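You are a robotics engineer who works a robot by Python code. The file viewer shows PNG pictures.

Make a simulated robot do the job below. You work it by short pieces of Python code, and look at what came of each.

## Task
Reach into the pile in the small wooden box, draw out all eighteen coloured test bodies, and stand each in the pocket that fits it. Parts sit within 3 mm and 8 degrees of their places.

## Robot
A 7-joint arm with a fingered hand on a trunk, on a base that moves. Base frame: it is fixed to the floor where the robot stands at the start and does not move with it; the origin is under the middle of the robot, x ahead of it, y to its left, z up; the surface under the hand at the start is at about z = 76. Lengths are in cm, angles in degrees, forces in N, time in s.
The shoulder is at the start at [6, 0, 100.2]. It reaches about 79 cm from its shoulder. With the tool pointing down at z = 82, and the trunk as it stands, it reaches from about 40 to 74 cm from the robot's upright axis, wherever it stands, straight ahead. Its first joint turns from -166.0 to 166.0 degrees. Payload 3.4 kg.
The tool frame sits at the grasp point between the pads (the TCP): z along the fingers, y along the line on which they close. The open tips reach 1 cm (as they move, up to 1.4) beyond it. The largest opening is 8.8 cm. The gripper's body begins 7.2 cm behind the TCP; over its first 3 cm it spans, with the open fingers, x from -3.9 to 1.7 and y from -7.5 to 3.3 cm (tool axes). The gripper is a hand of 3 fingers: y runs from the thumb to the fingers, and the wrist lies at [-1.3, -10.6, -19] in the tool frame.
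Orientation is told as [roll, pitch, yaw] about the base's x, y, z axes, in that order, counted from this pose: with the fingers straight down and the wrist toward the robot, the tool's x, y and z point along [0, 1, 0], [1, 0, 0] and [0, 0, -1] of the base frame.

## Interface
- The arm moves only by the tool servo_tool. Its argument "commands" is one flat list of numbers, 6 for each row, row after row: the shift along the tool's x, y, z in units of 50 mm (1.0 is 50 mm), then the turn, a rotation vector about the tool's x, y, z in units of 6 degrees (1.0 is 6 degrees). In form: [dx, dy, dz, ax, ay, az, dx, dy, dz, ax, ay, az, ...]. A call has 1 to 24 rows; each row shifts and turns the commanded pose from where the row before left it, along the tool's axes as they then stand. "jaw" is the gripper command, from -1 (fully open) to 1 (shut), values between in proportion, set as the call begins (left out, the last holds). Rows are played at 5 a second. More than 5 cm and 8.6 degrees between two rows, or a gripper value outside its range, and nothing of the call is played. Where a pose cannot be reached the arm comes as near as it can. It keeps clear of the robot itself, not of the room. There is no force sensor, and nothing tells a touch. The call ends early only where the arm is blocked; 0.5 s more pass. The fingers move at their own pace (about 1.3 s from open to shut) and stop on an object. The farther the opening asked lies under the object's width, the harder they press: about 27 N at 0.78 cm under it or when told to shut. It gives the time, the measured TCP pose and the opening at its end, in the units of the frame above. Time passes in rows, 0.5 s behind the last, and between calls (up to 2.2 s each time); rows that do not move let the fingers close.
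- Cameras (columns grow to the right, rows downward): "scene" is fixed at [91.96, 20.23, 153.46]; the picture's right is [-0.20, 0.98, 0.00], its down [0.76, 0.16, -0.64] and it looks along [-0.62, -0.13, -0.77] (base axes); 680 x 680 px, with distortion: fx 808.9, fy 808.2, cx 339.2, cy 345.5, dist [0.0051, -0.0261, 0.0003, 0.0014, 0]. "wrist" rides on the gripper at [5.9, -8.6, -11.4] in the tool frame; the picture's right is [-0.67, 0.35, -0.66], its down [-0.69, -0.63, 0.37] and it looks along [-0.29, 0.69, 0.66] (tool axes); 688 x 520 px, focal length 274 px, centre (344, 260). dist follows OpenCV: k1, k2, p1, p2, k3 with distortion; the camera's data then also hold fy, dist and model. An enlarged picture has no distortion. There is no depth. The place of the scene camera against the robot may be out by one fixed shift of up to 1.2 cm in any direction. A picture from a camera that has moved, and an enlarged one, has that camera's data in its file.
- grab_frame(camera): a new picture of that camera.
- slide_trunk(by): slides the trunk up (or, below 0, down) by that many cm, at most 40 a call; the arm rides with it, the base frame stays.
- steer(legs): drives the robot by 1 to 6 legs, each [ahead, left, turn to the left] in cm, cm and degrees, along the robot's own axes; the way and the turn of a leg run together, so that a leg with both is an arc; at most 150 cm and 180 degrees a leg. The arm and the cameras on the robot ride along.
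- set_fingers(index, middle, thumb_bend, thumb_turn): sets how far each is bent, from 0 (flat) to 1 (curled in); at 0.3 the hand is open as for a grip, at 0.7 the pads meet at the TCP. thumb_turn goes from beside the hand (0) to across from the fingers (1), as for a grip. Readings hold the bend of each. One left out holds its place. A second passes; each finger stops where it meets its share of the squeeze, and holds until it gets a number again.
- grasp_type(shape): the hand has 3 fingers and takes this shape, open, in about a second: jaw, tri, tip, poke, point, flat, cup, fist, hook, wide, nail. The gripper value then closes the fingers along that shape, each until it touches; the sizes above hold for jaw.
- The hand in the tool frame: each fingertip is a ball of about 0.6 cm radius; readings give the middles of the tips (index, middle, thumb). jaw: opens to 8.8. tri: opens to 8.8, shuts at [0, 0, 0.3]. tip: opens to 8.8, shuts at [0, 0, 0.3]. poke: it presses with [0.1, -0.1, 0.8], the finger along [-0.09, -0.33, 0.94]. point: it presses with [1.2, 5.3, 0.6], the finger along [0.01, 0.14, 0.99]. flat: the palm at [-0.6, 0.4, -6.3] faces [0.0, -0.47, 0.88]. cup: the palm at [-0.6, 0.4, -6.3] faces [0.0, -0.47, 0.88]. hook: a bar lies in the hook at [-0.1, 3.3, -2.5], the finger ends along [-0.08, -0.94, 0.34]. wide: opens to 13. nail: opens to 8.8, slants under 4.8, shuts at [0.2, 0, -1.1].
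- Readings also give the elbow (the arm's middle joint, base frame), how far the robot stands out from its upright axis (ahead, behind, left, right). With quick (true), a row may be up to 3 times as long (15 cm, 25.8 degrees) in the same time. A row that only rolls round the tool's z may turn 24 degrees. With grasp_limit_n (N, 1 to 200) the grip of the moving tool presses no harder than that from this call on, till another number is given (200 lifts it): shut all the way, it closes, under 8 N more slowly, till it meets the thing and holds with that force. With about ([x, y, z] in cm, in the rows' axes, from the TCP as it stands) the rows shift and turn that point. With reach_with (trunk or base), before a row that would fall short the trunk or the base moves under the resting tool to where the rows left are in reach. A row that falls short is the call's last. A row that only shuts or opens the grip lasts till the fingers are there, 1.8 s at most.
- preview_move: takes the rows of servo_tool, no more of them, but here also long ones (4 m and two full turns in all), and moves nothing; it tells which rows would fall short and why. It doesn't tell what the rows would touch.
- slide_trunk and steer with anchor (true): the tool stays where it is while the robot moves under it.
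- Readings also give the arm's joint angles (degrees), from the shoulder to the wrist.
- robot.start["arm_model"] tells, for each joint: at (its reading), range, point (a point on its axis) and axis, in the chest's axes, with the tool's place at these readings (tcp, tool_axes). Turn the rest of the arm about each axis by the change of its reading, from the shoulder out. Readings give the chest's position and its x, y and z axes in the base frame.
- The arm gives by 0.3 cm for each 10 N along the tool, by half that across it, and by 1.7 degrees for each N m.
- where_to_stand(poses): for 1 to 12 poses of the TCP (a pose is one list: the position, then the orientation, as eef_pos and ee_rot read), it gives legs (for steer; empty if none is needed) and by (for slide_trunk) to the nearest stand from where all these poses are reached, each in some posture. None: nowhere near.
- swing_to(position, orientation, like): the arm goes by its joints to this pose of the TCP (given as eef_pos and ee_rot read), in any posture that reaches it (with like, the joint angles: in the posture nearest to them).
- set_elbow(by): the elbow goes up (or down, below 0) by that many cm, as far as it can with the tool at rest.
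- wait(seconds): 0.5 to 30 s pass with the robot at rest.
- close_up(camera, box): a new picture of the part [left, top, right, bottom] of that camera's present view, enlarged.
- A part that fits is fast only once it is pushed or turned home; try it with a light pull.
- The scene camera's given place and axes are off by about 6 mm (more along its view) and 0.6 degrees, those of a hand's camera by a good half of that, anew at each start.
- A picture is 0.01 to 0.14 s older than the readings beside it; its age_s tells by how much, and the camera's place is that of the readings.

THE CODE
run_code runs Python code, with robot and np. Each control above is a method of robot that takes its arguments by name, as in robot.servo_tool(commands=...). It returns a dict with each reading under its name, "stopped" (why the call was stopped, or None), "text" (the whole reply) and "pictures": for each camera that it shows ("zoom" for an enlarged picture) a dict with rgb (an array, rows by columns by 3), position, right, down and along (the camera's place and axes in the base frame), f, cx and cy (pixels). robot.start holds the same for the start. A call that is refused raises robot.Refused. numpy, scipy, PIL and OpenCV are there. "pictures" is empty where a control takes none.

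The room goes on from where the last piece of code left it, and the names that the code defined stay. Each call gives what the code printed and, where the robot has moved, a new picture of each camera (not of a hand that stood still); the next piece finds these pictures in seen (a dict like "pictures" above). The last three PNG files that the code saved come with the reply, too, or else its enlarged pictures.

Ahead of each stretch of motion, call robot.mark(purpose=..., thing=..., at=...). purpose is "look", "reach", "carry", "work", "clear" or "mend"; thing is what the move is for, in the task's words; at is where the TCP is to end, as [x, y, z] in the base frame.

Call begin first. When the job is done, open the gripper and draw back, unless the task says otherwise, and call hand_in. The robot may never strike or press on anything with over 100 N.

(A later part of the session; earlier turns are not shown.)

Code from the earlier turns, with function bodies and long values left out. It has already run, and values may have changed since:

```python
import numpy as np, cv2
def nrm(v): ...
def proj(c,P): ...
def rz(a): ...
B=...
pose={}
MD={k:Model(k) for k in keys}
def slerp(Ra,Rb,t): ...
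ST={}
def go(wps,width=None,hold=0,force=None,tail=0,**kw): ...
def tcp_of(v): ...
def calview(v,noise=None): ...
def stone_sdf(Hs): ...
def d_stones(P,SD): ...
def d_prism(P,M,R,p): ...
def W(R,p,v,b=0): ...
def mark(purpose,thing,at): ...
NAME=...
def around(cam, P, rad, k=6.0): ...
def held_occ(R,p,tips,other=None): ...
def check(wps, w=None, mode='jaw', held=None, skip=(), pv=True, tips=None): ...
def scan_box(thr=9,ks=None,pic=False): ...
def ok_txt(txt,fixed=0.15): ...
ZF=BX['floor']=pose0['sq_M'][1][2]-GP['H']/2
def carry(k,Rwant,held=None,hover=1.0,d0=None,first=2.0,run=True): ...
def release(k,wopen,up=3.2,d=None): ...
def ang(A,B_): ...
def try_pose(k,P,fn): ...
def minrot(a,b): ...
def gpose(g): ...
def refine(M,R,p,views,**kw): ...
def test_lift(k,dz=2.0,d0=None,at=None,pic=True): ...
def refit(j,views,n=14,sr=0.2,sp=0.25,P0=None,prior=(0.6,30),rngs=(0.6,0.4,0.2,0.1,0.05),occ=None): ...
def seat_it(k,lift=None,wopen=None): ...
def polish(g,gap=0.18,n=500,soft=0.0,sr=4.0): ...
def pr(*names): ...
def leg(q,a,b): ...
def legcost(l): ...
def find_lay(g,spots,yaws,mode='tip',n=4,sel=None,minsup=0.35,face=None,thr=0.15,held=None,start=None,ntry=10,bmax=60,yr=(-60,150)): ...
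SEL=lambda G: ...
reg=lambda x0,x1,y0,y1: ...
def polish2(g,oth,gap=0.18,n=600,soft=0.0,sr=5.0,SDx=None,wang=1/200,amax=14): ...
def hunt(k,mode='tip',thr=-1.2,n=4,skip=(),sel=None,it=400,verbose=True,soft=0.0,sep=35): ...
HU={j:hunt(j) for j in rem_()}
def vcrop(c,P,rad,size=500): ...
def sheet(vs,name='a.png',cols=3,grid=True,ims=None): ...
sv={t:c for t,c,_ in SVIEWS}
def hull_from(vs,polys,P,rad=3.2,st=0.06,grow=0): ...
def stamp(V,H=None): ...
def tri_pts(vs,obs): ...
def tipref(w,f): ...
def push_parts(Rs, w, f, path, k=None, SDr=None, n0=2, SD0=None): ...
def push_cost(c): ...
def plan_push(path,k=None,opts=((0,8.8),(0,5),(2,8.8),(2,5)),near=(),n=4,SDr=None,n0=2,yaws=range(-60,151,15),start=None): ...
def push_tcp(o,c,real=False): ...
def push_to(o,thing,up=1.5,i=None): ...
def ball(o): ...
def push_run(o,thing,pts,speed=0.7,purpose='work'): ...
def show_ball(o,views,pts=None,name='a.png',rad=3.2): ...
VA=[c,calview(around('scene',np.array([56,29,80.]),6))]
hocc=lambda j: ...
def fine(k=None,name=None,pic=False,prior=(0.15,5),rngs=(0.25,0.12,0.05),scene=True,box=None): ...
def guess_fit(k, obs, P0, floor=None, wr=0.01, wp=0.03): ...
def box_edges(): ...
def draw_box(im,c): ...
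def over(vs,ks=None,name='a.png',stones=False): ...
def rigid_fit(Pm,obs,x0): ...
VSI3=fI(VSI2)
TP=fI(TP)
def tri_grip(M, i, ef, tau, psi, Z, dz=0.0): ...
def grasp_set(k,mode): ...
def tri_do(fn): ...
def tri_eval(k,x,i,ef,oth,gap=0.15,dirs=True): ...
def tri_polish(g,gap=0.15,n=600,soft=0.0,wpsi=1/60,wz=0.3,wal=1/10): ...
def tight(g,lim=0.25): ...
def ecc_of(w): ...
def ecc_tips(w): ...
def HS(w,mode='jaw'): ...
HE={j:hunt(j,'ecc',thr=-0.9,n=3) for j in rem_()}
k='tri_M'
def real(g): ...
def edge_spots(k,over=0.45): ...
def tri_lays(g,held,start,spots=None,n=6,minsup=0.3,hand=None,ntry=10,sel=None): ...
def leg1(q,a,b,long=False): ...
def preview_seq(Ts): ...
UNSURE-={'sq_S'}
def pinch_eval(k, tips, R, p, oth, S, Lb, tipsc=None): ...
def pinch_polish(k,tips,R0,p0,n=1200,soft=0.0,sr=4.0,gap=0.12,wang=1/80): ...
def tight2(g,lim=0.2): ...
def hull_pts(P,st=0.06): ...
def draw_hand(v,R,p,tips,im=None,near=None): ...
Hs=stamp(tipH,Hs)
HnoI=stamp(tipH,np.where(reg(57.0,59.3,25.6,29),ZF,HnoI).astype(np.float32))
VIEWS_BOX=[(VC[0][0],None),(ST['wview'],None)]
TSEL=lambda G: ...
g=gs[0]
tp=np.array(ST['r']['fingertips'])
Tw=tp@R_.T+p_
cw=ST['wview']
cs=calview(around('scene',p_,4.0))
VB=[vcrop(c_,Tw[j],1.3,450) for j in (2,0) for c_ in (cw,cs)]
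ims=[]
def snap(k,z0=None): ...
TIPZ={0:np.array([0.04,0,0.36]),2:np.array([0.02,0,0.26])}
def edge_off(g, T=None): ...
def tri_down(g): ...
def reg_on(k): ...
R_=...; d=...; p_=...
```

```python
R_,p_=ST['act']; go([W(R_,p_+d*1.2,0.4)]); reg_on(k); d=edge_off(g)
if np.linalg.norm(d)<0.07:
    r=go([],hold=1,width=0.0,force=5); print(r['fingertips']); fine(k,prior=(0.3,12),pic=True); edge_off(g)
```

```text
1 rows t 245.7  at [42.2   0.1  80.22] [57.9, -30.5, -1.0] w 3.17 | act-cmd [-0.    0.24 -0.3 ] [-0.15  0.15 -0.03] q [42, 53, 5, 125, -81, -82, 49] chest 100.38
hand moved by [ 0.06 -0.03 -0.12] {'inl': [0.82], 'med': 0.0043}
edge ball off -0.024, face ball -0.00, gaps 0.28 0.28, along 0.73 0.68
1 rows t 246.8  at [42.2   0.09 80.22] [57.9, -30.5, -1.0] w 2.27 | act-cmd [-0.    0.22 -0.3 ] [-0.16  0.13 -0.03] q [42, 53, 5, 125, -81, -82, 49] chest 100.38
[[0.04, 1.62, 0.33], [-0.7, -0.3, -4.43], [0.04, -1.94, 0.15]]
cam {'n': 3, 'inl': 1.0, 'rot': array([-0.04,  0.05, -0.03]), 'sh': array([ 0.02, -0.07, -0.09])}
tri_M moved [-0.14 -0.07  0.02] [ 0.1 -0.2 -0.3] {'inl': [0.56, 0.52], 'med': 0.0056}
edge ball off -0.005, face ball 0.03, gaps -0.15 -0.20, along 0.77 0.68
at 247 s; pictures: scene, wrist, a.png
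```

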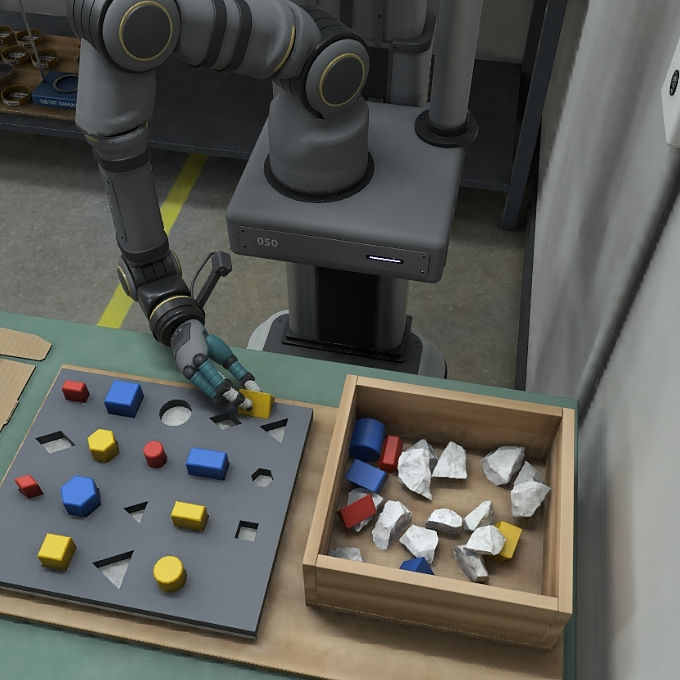

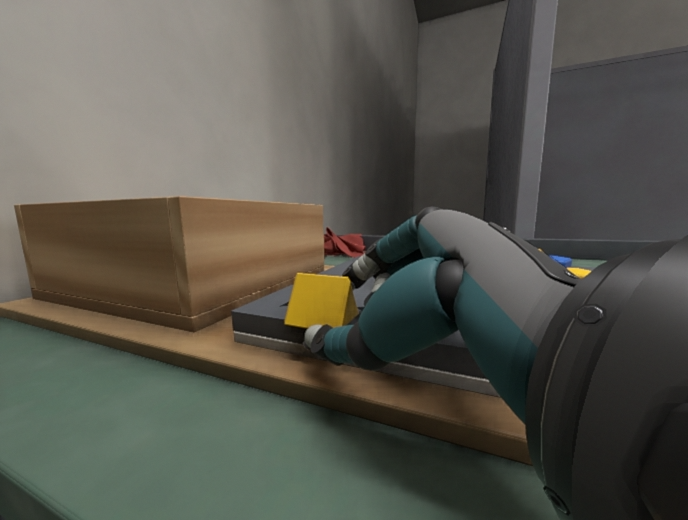

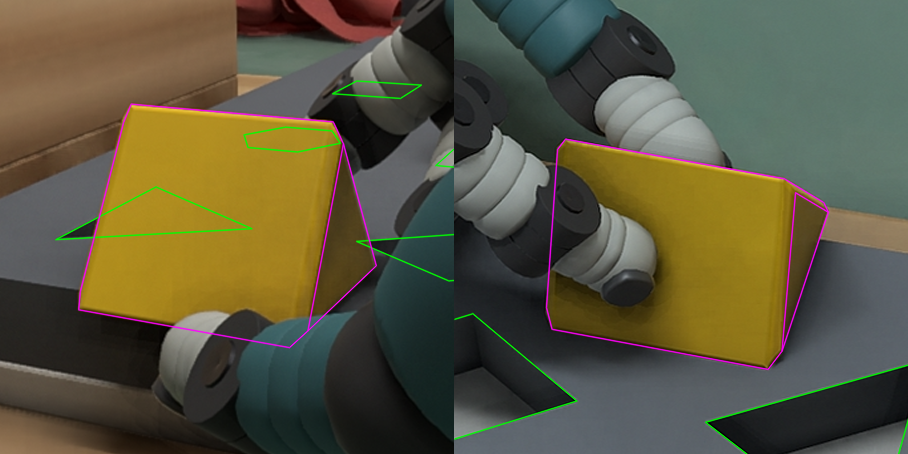

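```python
held=test_lift(k,1.2,pic=False)
if held is not None:
    edge_off(g); held=carry(k,g['Rp'],held,first=1.0)
```

```text
cam {'n': 3, 'inl': 1.0, 'rot': array([-0.04,  0.07, -0.04]), 'sh': array([ 0.02, -0.07, -0.09])}
tri_M moved [-0.01 -0.    0.  ] [-0.1  0.1  0.1] {'inl': [0.55, 0.53], 'med': 0.0036}
2 rows t 247.7  at [42.17 -0.03 81.38] [57.8, -30.5, -1.2] w 2.25 | act-cmd [-0.03  0.1  -0.34] [-0.28  0.2   0.12] q [42, 50, 5, 126, -81, -82, 50] chest 100.38
[[0.04, 1.62, 0.33], [-0.71, -0.26, -4.77], [0.04, -1.94, 0.15]]
cam {'n': 6, 'inl': 0.67, 'rot': array([-0.01,  0.  , -0.  ]), 'sh': array([ 0.  , -0.03, -0.04])}
tri_M moved [ 0.08  0.01 -0.09] [-0.3 -1.2 -1.1] {'inl': [0.83, 0.74], 'med': 0.0069}
slip [-0.05  0.05  0.08] [-1.3 -0.8 -0.6]
edge ball off -0.126, face ball -0.01, gaps -0.12 -0.23, along 0.84 0.70
low path 0.5 room 1.40
rows 16 hand: fixed 1.00@0% bodies 4.10@0% stones 7.97@98% | body (after 4 cm): [1.03 4.42 7.88] | ik 0.02 arm 4.0 q [19, 17, 6, 130, -103, -43, 2] | every row is in reach
16 rows t 251.4  at [44.95  3.7  83.36] [-31.8, -0.1, 89.6] w 2.3 | act-cmd [-0.08  0.23 -0.14] [-0.07  0.07 -0.21] q [19, 17, 6, 130, -102, -42, 1] chest 100.38
[[0.04, 1.62, 0.33], [-0.66, -0.26, -4.83], [0.13, -1.89, 0.27]]
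cam {'n': 220, 'inl': 0.85, 'rot': array([ 0.14,  0.1 , -0.17]), 'sh': array([ 0.01,  0.08, -0.14])} body {'inl': [0.81, 0.56], 'med': 0.0075}
off seat [array([-0.11,  0.18,  2.5 ]), array([-0.43,  0.14, -2.93])]
at 251 s; pictures: scene, wrist, a.png
```

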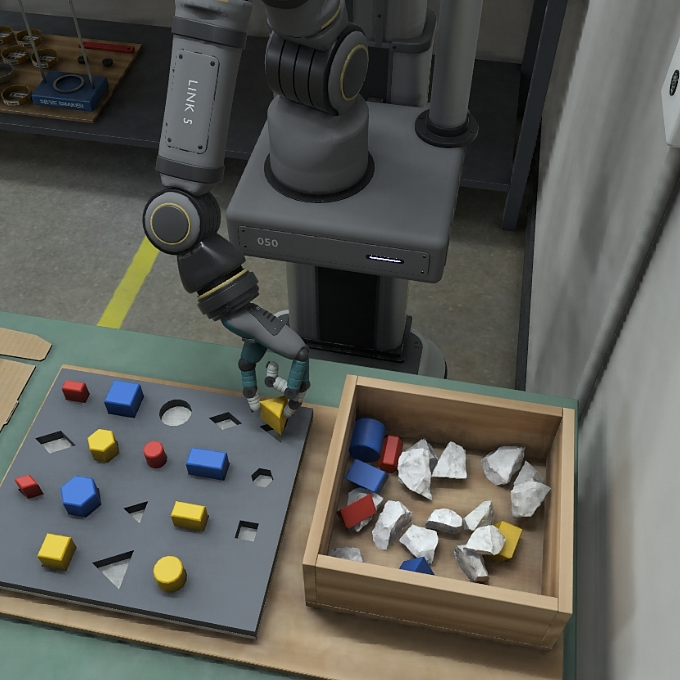

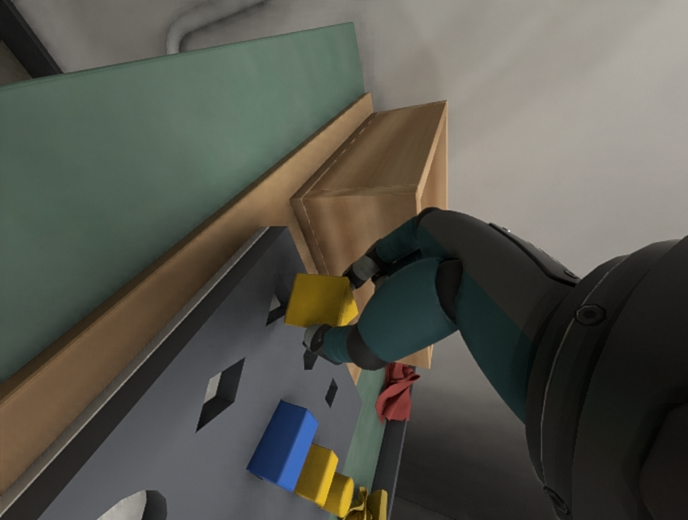

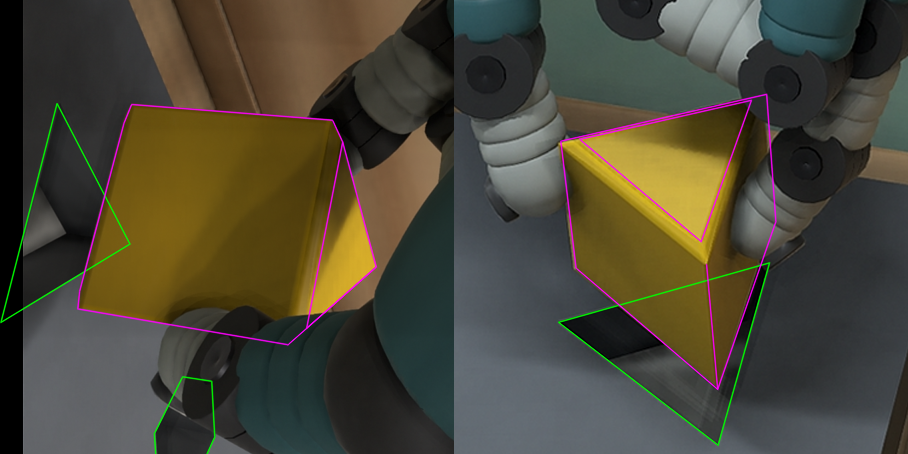

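```python
seat_it(k)
c=scan_box(pic=True)
```

```text
lift 0.1 room 0.73
error before [-0.11  0.18  2.5 ] [-0.4  0.1 -2.9]
5 rows t 252.9  at [45.15  3.44 80.85] [-32.0, -0.5, 92.4] w 2.18 | act-cmd [-0.01  0.17 -0.24] [-0.02  0.07 -0.25] q [20, 23, 6, 128, -102, -44, -5] chest 100.38
cam {'n': 188, 'inl': 0.84, 'rot': array([ 0.1 , -0.08, -0.17]), 'sh': array([ 0.04,  0.11, -0.04])} body {'inl': [0.48, 0.3], 'med': 0.0046}
left [ 0.08 -0.01  0.13] [0.7 3.3 0.4]
IN 11
moved: [('sq_S', 'hidden?')]
at 253 s; pictures: scene, wrist, b.png
```

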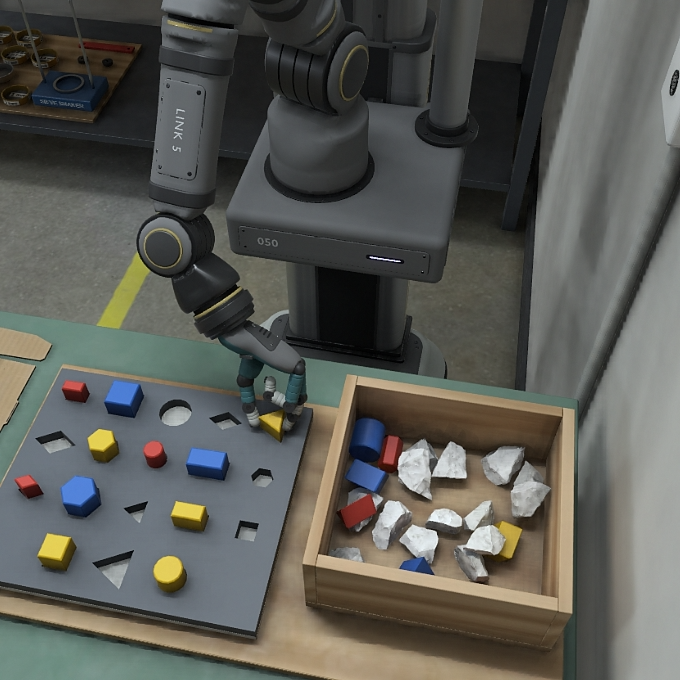

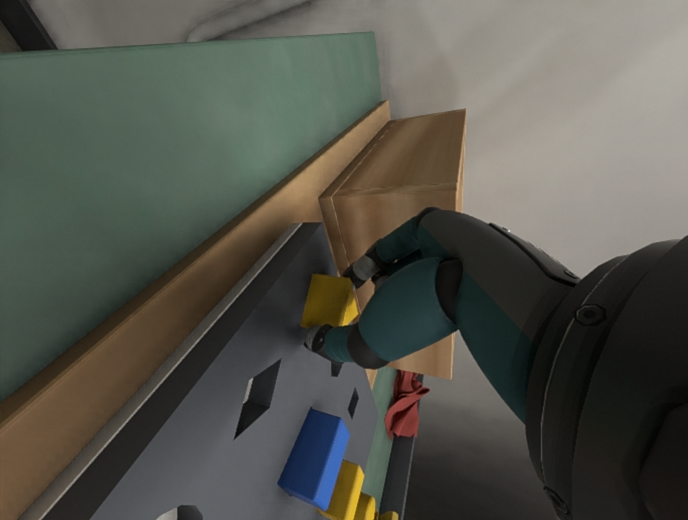

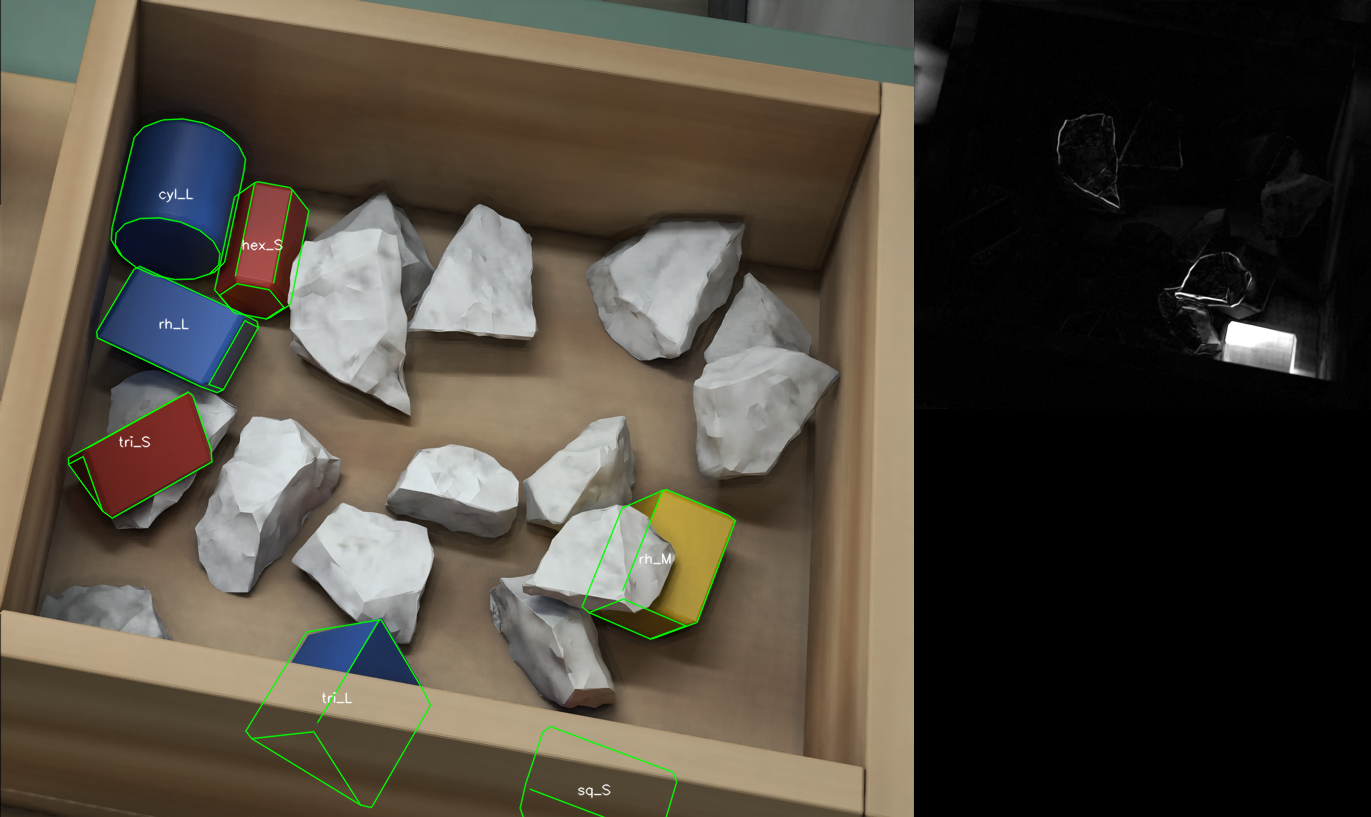

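```python
cA,cB=VIEWS_BOX[0][0],VIEWS_BOX[1][0]
refit('sq_S',[cB],n=6,sr=0.03,sp=0.08,prior=(0.2,8),rngs=(0.2,0.1,0.05),floor=ZF)
refit('tri_L',[cA,cB,ST['boxview']],n=4,sr=0.02,sp=0.05,prior=(0.15,5),rngs=(0.15,0.08,0.05),floor=ZF)
refit('rh_M',[cA,cB,ST['boxview']],n=4,sr=0.02,sp=0.05,prior=(0.15,5),rngs=(0.15,0.08,0.05),floor=ZF)
VV=[vcrop(cA,[55,26,79.5],8,800),vcrop(ST['boxview'],[55,26,79.5],8,800)]; over(VV,stones=True)
for j in ('sq_S','rh_M'):
    HU[j]=hunt(j,thr=-1.0,n=4); HE[j]=hunt(j,'ecc',thr=-1.0,n=3)
```

```text
sq_S [60.43 28.07 79.25] moved [-0.   -0.   -0.01] 1 {'inl': [0.64], 'med': 0.0063} lowest -0.0
tri_L [59.34 21.12 79.38] moved [ 0.   -0.01  0.  ] 2 {'inl': [0.44, 0.56, 0.36], 'med': 0.0084} lowest -0.01
rh_M [53.52 29.11 79.25] moved [-0.  0. -0.] 0 {'inl': [0.39, 0.39, 0.66], 'med': 0.0042} lowest 0.0
sq_S pc -1.92 [ 0.38  1.88 -0.08] al 1 mg 0.34 beta 999 [-29.  -2.  79.] [59.9 28.2 79.9]
sq_S pc -1.85 [ 0.42  1.71 -0.02] al 7 mg 0.20 beta 999 [-34.   2.  77.] [59.8 28.2 79.8]
rh_M pc -0.05 [ 0.51  1.93 -0.59] al 6 mg 0.43 beta 999 [ 16.   1. -11.] [53.5 28.9 79.8]
rh_M pc 0.64 [ 0.69  2.08 -0.63] al 6 mg 0.20 beta 999 [ 19.   2. -11.] [53.7 29.  80. ]
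rh_M pc 8.39 [-0.19  2.75 -0.55] al 16 mg 0.74 beta -80 [19. 16. 69.] [53.2 29.2 79.6]
at 253 s; pictures: a.png
```

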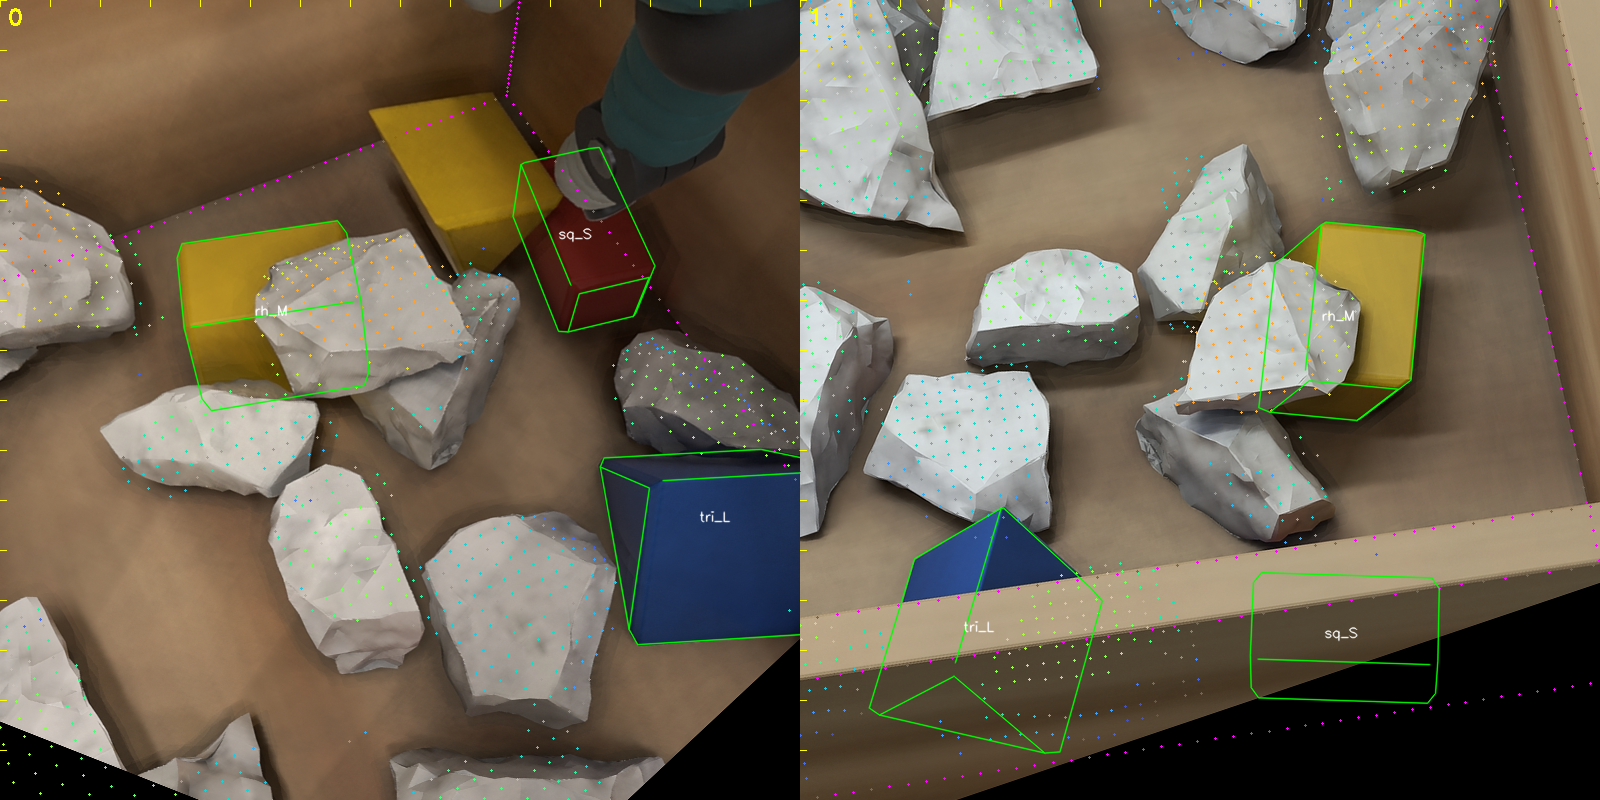

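```python
PF=[49.3,31.3,80.6]; PP=[60,23.3,79.5]
VF=[vcrop(c_,PF,3.6,440) for c_ in (ST['boxview'],cA,cB,VA[0])]
VP=[vcrop(c_,PP,3.6,440) for c_ in (cA,cB,sv['n2'],sv['w2'])]
for v in VP: v['rgb']=np.clip(v['rgb']*1.4,0,255).astype(np.uint8)
sheet(VF+VP,cols=4)
```

```text
at 253 s; pictures: a.png
```

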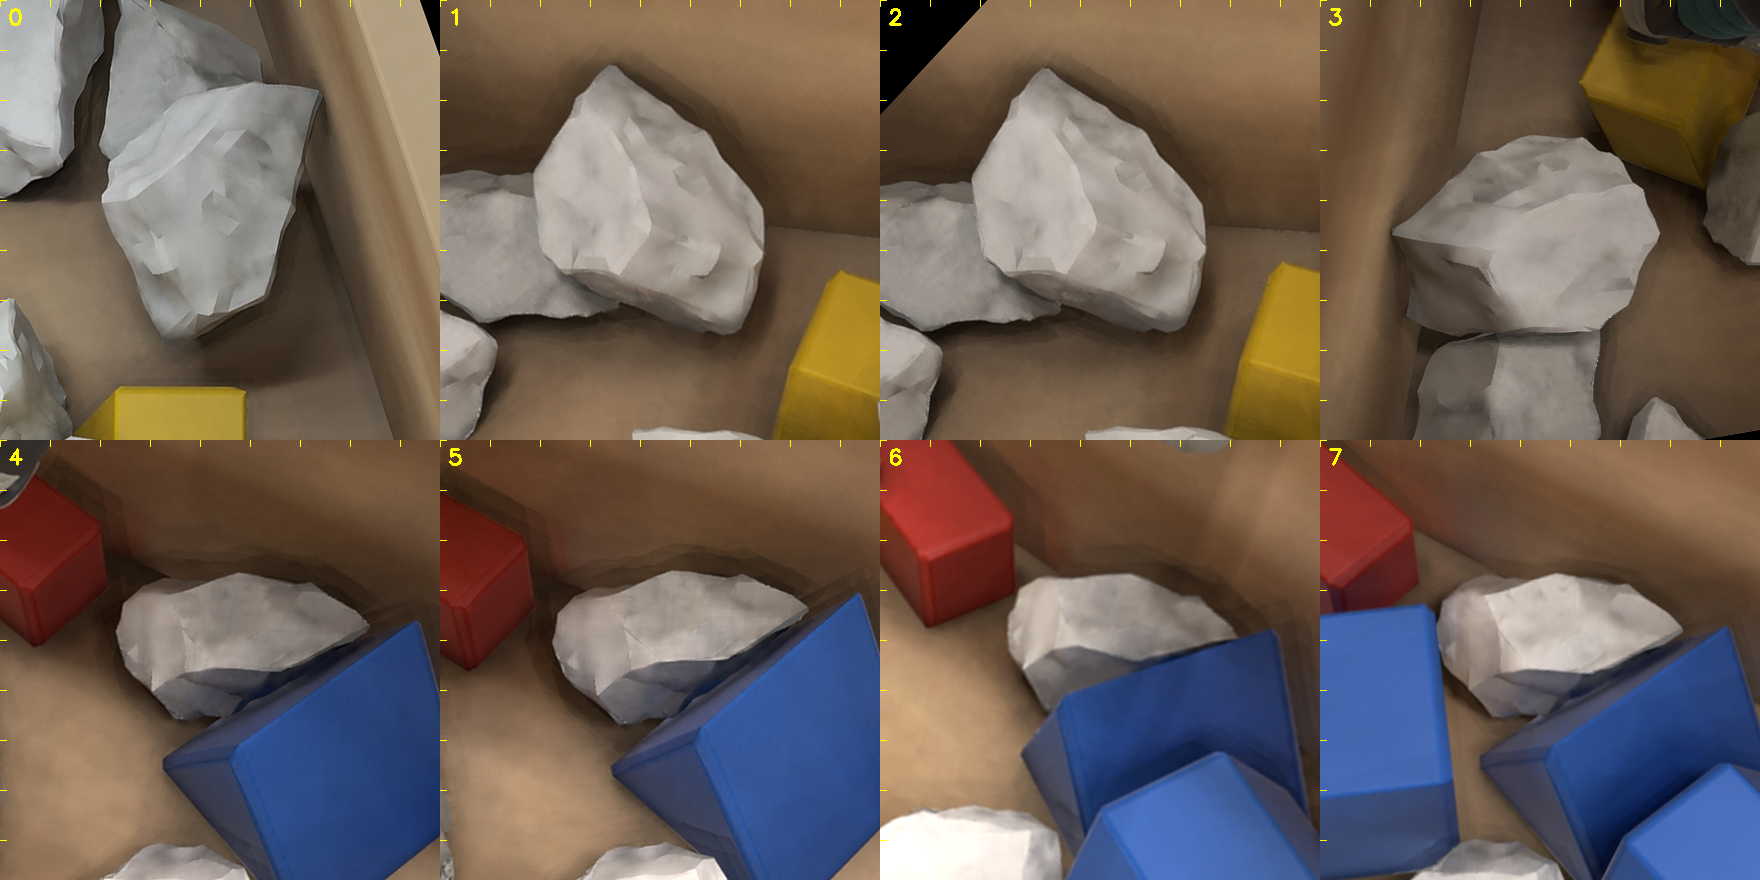

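```python
polF=[[(102,200),(108,155),(160,112),(200,92),(260,83),(320,92),(305,170),(267,300),(225,325),(180,345),(160,338),(135,280)],
[(93,180),(137,92),(172,65),(262,130),(322,205),(323,260),(300,333),(275,333),(180,303),(120,270),(100,235)],
[(92,185),(130,100),(168,68),(255,130),(322,205),(326,250),(303,328),(270,331),(180,302),(122,275),(100,240)],
[(73,233),(170,152),(215,135),(285,142),(325,190),(339,235),(310,305),(278,330),(140,332),(88,315)]]
VSF=hull_from(VF,polF,np.array(PF),3.6,grow=3); print(VSF.min(0).round(1),VSF.max(0).round(1))
for ob in ({0:(320,92),1:(172,65),3:(73,233)},{0:(103,200),1:(210,225),2:(215,220),3:(339,235)},{0:(165,338),1:(300,333),2:(303,328)},{0:(267,298),1:(323,215),2:(324,215)},{0:(152,272),1:(272,275),2:(277,268)},{0:(205,192),1:(232,167),2:(232,163)}):
    P_,e_=tri_pts(VF,ob); print('F',P_.round(2),e_)
PPs=[]
for ob in ({0:(180,150),1:(183,152),2:(168,150),3:(165,155)},{0:(195,232),1:(208,226),2:(180,210),3:(182,232)},{0:(240,133),1:(240,131),2:(250,134),3:(240,133)},{0:(369,186),1:(368,168),2:(355,190),3:(363,188)},{0:(152,245),1:(155,245),2:(148,225),3:(158,245)},{0:(122,162),1:(120,170),2:(133,147),3:(128,160)}):
    P_,e_=tri_pts(VP,ob); PPs.append(P_); print('P',P_.round(2),e_)
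```

```text
[47.1 29.4 78.3] [51.1 33.3 83.8]
F [48.15 33.29 81.99] [0.02, 0.07, 0.06]
F [49.17 29.63 81.99] [0.28, 0.34, 0.34, 0.59]
F [50.77 29.98 79.62] [0.07, 0.06, 0.02]
F [50.96 31.66 80.57] [0.05, 0.01, 0.06]
F [50.3  29.92 81.09] [0.02, 0.03, 0.01]
F [49.55 31.02 82.14] [0.08, 0.03, 0.05]
P [59.74 23.96 81.11] [0.16, 0.17, 0.27, 0.17]
P [59.   23.17 80.64] [0.02, 0.11, 0.04, 0.16]
P [60.79 23.37 80.9 ] [0.02, 0.08, 0.03, 0.06]
P [60.78 21.19 81.13] [0.04, 0.08, 0.06, 0.05]
P [58.98 23.92 79.67] [0.04, 0.07, 0.01, 0.08]
P [59.7  24.92 80.3 ] [0.03, 0.02, 0.09, 0.07]
at 253 s; pictures: none, as the robot has not moved
```

```python
Fp=np.array([[49.55,31.02,82.14],[50.96,31.66,80.57],[50.3,29.92,81.09]]); nF=nrm(np.cross(Fp[1]-Fp[0],Fp[2]-Fp[0])); nF*=np.sign(nF[2])
VSF2=VSF[((VSF-Fp[0])@nF<0.15)&(VSF[:,2]<82.4)]
Hs=np.where(reg(47.8,51.9,28.6,34),ZF,Hs).astype(np.float32); Hs=stamp(VSF2,Hs); SD=stone_sdf(Hs)
k='rh_M'; Rb,pb=pose[k]; ax=Rb[:,2]*np.sign(Rb[0,2]); print(ax,pb)
for z_ in (80.4,80.1,79.8):
    row=[]
    for y_ in (28.7,29.0,29.3,29.6,29.9):
        xs=np.arange(52.5,50,-0.02); d_=d_prism(np.c_[xs,0*xs+y_,0*xs+z_],MD[k],Rb,pb); x_=xs[np.argmax(d_>0.72)]; row.append('(%.2f,%.1f) st %.2f'%(x_,y_,d_stones(np.array([[x_,y_,z_]]),SD)[0]-0.6))
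    print(z_,' '.join(row))
def moved(k,d,rot=0): return (rz(rot)@pose[k][0],pose[k][1]+np.r_[d,0][:3])
for d,rot in (((1.0,0.4),0),((1.3,0.7),0),((1.6,1.0),8)):
    print(d,rot); try_pose(k,moved(k,d,rot),lambda:hunt(k,thr=-0.7,n=2,it=250))
```

```text
[ 0.97 -0.25 -0.01] [53.52 29.11 79.25]
80.4 (50.98,28.7) st 0.47 (50.92,29.0) st 0.17 (50.98,29.3) st -0.04 (51.06,29.6) st -0.21 (51.14,29.9) st -0.35
80.1 (50.90,28.7) st 0.44 (50.88,29.0) st 0.15 (50.96,29.3) st -0.10 (51.04,29.6) st -0.33 (51.12,29.9) st -0.43
79.8 (50.84,28.7) st 0.42 (50.88,29.0) st 0.15 (50.96,29.3) st -0.11 (51.04,29.6) st -0.35 (51.10,29.9) st -0.44
(1.0, 0.4) 0
rh_M pc -1.79 [ 0.31  1.23 -0.04] al 6 mg 0.21 beta 999 [  9.  -1. -11.] [54.5 29.5 80.1]
(1.3, 0.7) 0
rh_M pc -2.48 [0.36 0.82 0.13] al 3 mg 0.21 beta 999 [ 15.  -1. -12.] [55.1 30.5 80.1]
(1.6, 1.0) 8
rh_M pc -3.38 [0.49 0.75 0.26] al 3 mg 0.41 beta 999 [11. -0. -5.] [55.2 30.6 79.9]
at 253 s; pictures: none, as the robot has not moved
```

```python
gsq=HU['sq_S'][0]
path=[(50.85,28.95,82.5),(50.85,28.95,80.1),(51.7,29.2,80.05),(52.6,29.5,80.05)]
po=plan_push(path,'rh_M',opts=((0,8.8),(0,6),(0,4),(2,8.8),(2,4),('both',0)),near=[gsq['R']],n=8)
```

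```text
cost -4.33 finger 2 w 4.0 [  9. -26.  31.] [1.01 0.19 0.47 0.4 ] [-20.  40.   7. 110. -19. -32.  15.]
cost -4.29 finger 0 w 8.8 [-40.  31. 156.] [1.15 0.19 0.66 0.41] [ -12.   45.   12.   81. -149.  -46.    0.]
cost -3.93 finger 0 w 6.0 [-37.  24. 171.] [1.1  0.19 1.45 0.35] [ -14.   56.   10.   63. -152.  -66.   -3.]
cost -3.56 finger 0 w 4.0 [ -28.   24. -177.] [1.06 0.19 1.41 0.33] [ -20.   61.    7.   51. -159.  -77.   -0.]
cost -3.55 finger 0 w 8.8 [12. 12. 70.] [1.18 0.15 1.92 0.24] [ -16.   46.    5.   78. -151.  -51.  118.]
cost -3.12 finger 2 w 8.8 [ 13. -32.  20.] [1.15 0.19 0.31 0.17] [-18.  41.  13. 109.   1. -40.   2.]
cost -2.77 finger 0 w 4.0 [ 6. -8. 36.] [1.12 0.12 0.4  0.1 ] [  18.   48.   52.  111. -126.   16.   97.]
cost -2.63 finger 0 w 6.0 [ 1. -3. 30.] [1.15 0.11 0.57 0.17] [ -29.   31.    2.  111. -151.    2.  152.]
at 253 s; pictures: none, as the robot has not moved
```

```python
o=po[0]; k='rh_M'
release('tri_M',3.3,up=3.3)
push_to(o,NAME[k],up=2.4)
c=fine(k); print(ball(o).round(2),ST['r']['fingertips'])
show_ball(o,[c,ST['boxview']])
```

```text
rows 3 hand: fixed 0.68@0% bodies 3.18@0% stones 6.52@0% | ik 0.01 arm 4.4 q [19, 17, 5, 128, -107, -46, 4]
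5 rows t 255.2  at [45.33  3.57 84.13] [-32.0, -0.4, 92.5] w 3.09 | act-cmd [ 0.18  0.29 -0.26] [ 0.04 -0.1  -0.28] q [19, 17, 5, 128, -107, -46, 3] chest 100.38
path height 89.5 room 1.11
rows 12 hand: fixed 1.11@38% bodies 2.05@98% stones 1.11@98% | ik 0.02 arm 4.0 q [-16, 35, 12, 112, -20, -29, 14] | every row is in reach
12 rows t 258.7  at [52.71 29.93 83.72] [9.2, -25.4, 31.6] w 3.74 | act-cmd [ 0.08  0.13 -0.36] [-0.3  -0.07  0.07] q [-17, 36, 11, 111, -20, -28, 15] chest 100.38
cam {'n': 103, 'inl': 0.91, 'rot': array([ 0.16, -0.02, -0.2 ]), 'sh': array([ 0.02, -0.05,  0.07])}
rh_M moved [-0.02  0.   -0.04] [-0.4 -0.5  0.4] {'inl': [0.36, 0.62], 'med': 0.0048}
[50.75 28.71 82.36] [[0.03, 2.64, 0.42], [-0.7, -0.27, -4.04], [-0.02, -2.69, 0.3]]
at 259 s; pictures: scene, wrist, a.png
```

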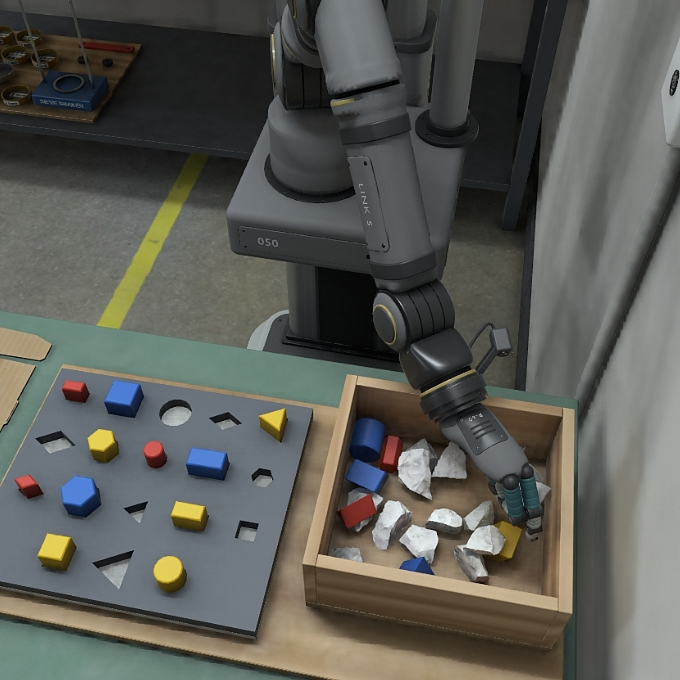

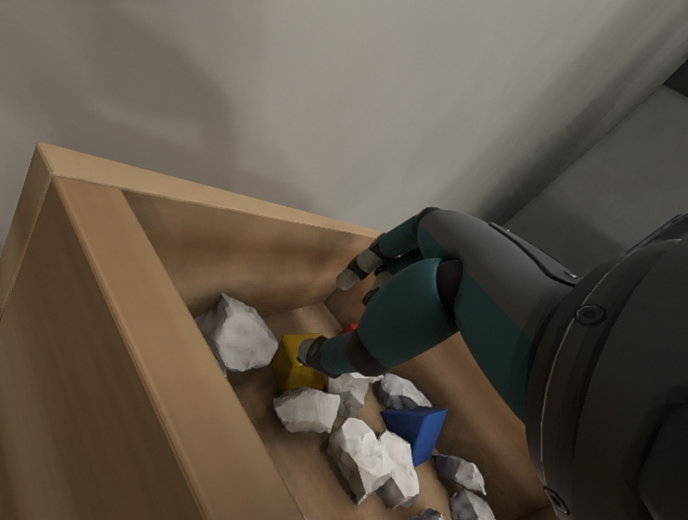

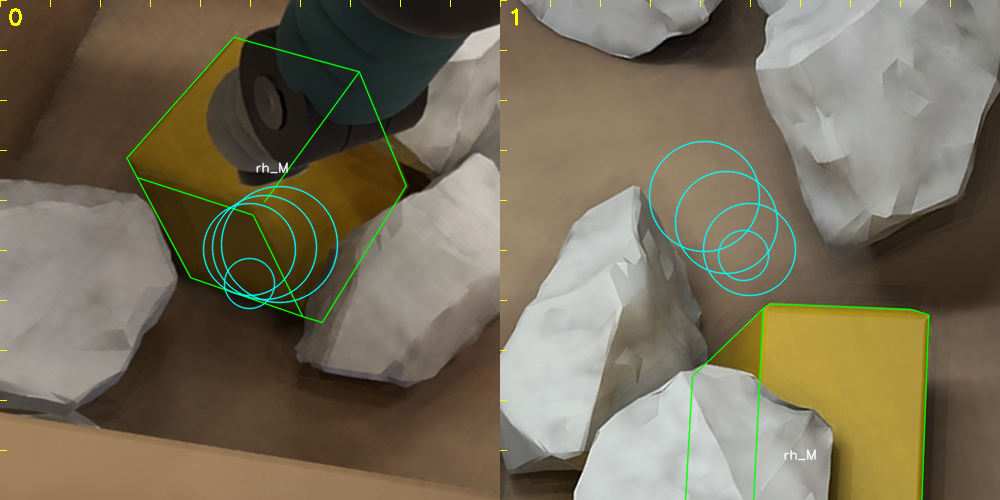

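```python
push_run(o,NAME[k],[(50.85,29.0,81.0),(50.85,29.0,79.98),(51.7,29.25,79.95),(52.65,29.55,79.95)],speed=0.7)
UNSURE|={k}; c=fine(); cs=calview(around('scene',np.array([55,29,80.]),5.5)); R_,p_=ST['act']
refit(k,[c,cs],P0=moved(k,(1.55,0.4)),n=20,sr=0.1,sp=0.3,occ=hocc(k),floor=ZF)
VV=[vcrop(c,[54.8,29,80],4.5,700),vcrop(cs,[54.8,29,80],4.5,700)]; over(VV)
```

```text
7 rows t 260.6  at [54.71 30.72 81.47] [9.2, -25.4, 31.6] w 3.75 | act-cmd [ 0.17  0.09 -0.2 ] [-0.36 -0.05  0.11] q [-17, 42, 11, 104, -20, -29, 14] chest 100.38
ball [52.73 29.54 80.05] [[0.03, 2.64, 0.42], [-0.7, -0.27, -4.04], [-0.02, -2.69, 0.3]]
cam {'n': 78, 'inl': 0.94, 'rot': array([ 0.08, -0.02, -0.17]), 'sh': array([-0.14, -0.05, -0.06])}
rh_M [55.16 29.84 79.23] moved [1.66 0.72 0.02] 6 {'inl': [0.43, 0.54], 'med': 0.0072} lowest 0.0
at 261 s; pictures: scene, wrist, a.png
```

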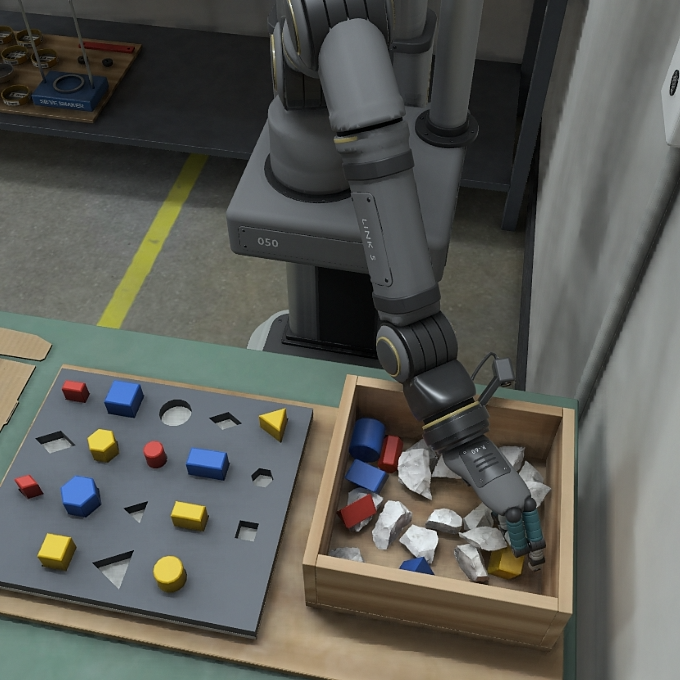

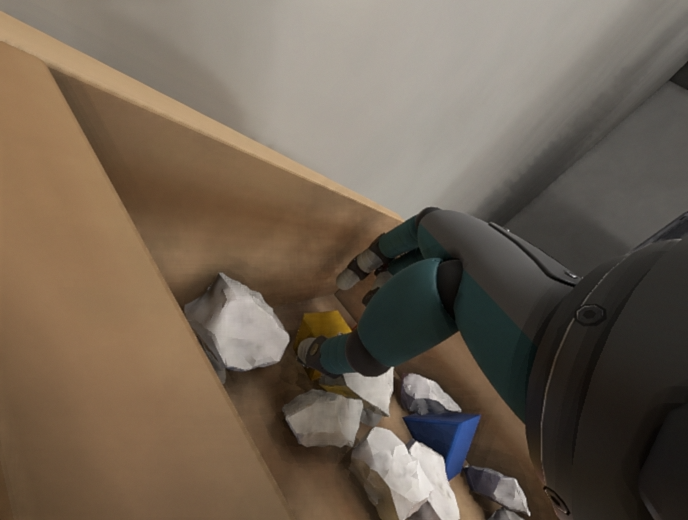

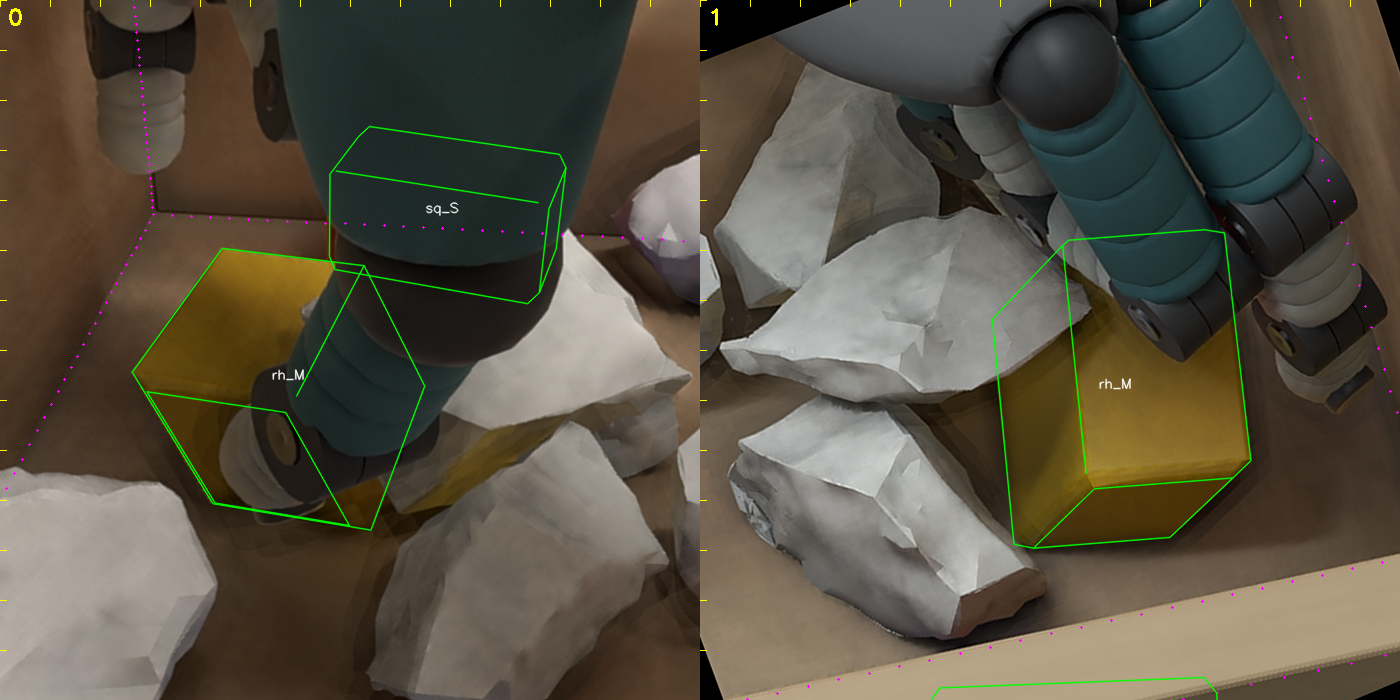

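```python
UNSURE-={k}
fI=rigid_fit(TP,[(VV[1],2,(22,345)),(VV[1],1,(190,398)),(VV[1],3,(392,310)),(VV[1],0,(250,250)),(VV[0],2,(570,230)),(VV[0],3,(303,312)),(VV[0],4,(400,512))],np.r_[0,-0.4,0,0,0,-0.6])
VSI4=fI(VSI3); TP=fI(TP); print(TP.round(1)); VSI4=VSI4[d_prism(VSI4,MD[k],*pose[k])>0]
Hs=np.where(stamp(VSI3)>ZF+0.1,HnoI,Hs).astype(np.float32); Hs=np.where(reg(52,57,28.3,31),ZF,Hs).astype(np.float32); HnoI=Hs.copy(); Hs=stamp(VSI4,Hs); SD=stone_sdf(Hs); VSI3=VSI4
over(VV,stones=True)
hs=hunt(k,thr=-0.5,n=4,it=500,sep=20)
```

```text
rigid [  5. -19. -29.] [-0.24  0.33 -0.43] 1.28
[[53.3 28.5 81. ]
 [55.9 27.4 81.8]
 [54.6 25.1 81.5]
 [54.9 29.7 80.3]
 [53.  27.8 79.4]
 [53.2 27.3 80.9]
 [55.3 27.8 81.7]]
rh_M pc -3.27 [0.63 0.67 0.25] al 1 mg 0.36 beta 999 [13. -2. -8.] [55.3 30.5 79.9]
at 261 s; pictures: a.png
```

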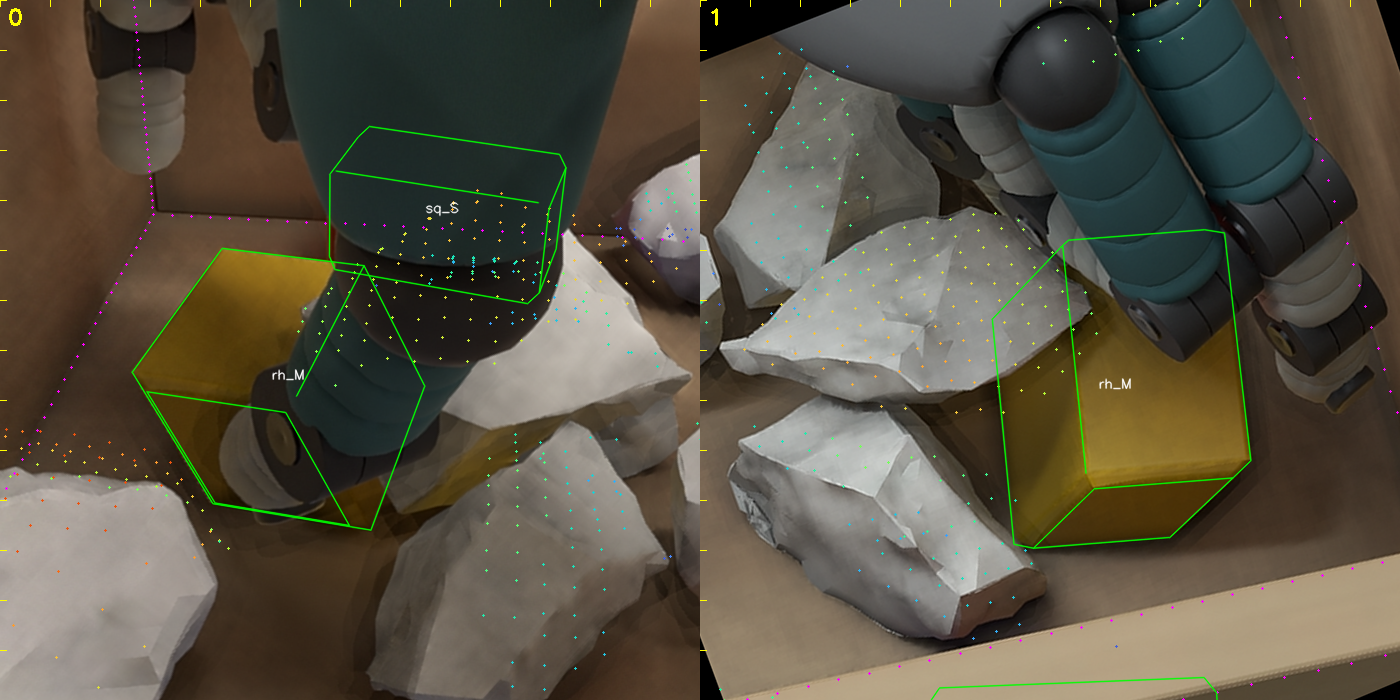

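```python
g=polish(hs[0],n=500); R,p=gpose(g); R_,p_=ST['act']; tgt=p+g['d1']*1.5
wps=[W(slerp(R_,R,0.1),p_+[-0.25,0,0.5],1.0,0.3),W(slerp(R_,R,0.6),(p_+tgt)/2+[0,0,0.9],2.0,1),W(R,tgt,1.2)]
txt=check(wps,w=g['wo'],mode='tip'); assert ok_txt(txt,0.1)
mark('reach',NAME[k],p); go(wps,width=g['wo']); fine(k,pic=True)
```

```text
polished: room [0.56 0.7  0.3 ] al 1 mg 0.33 w 3.58 open 3.95 ecc 0.01 turned 1 [12. -1. -7.]
rows 8 hand: fixed 0.61@0% bodies 0.06@0% stones 0.13@0% | ik 0.02 arm 3.3 q [-67, 53, -45, 87, 38, 18, 24] | every row is in reach
8 rows t 262.7  at [55.18 30.67 81.43] [12.3, -0.7, -7.1] w 3.75 | act-cmd [ 0.    0.22 -0.27] [-0.08  0.07  0.13] q [-66, 52, -44, 87, 36, 18, 26] chest 100.47
cam {'n': 119, 'inl': 0.88, 'rot': array([ 0.07, -0.08, -0.09]), 'sh': array([ 0.08, -0.12, -0.03])}
rh_M moved [0.05 0.01 0.04] [0.9 0.6 0.3] {'inl': [0.36, 0.21], 'med': 0.0048}
at 263 s; pictures: scene, wrist, a.png
```

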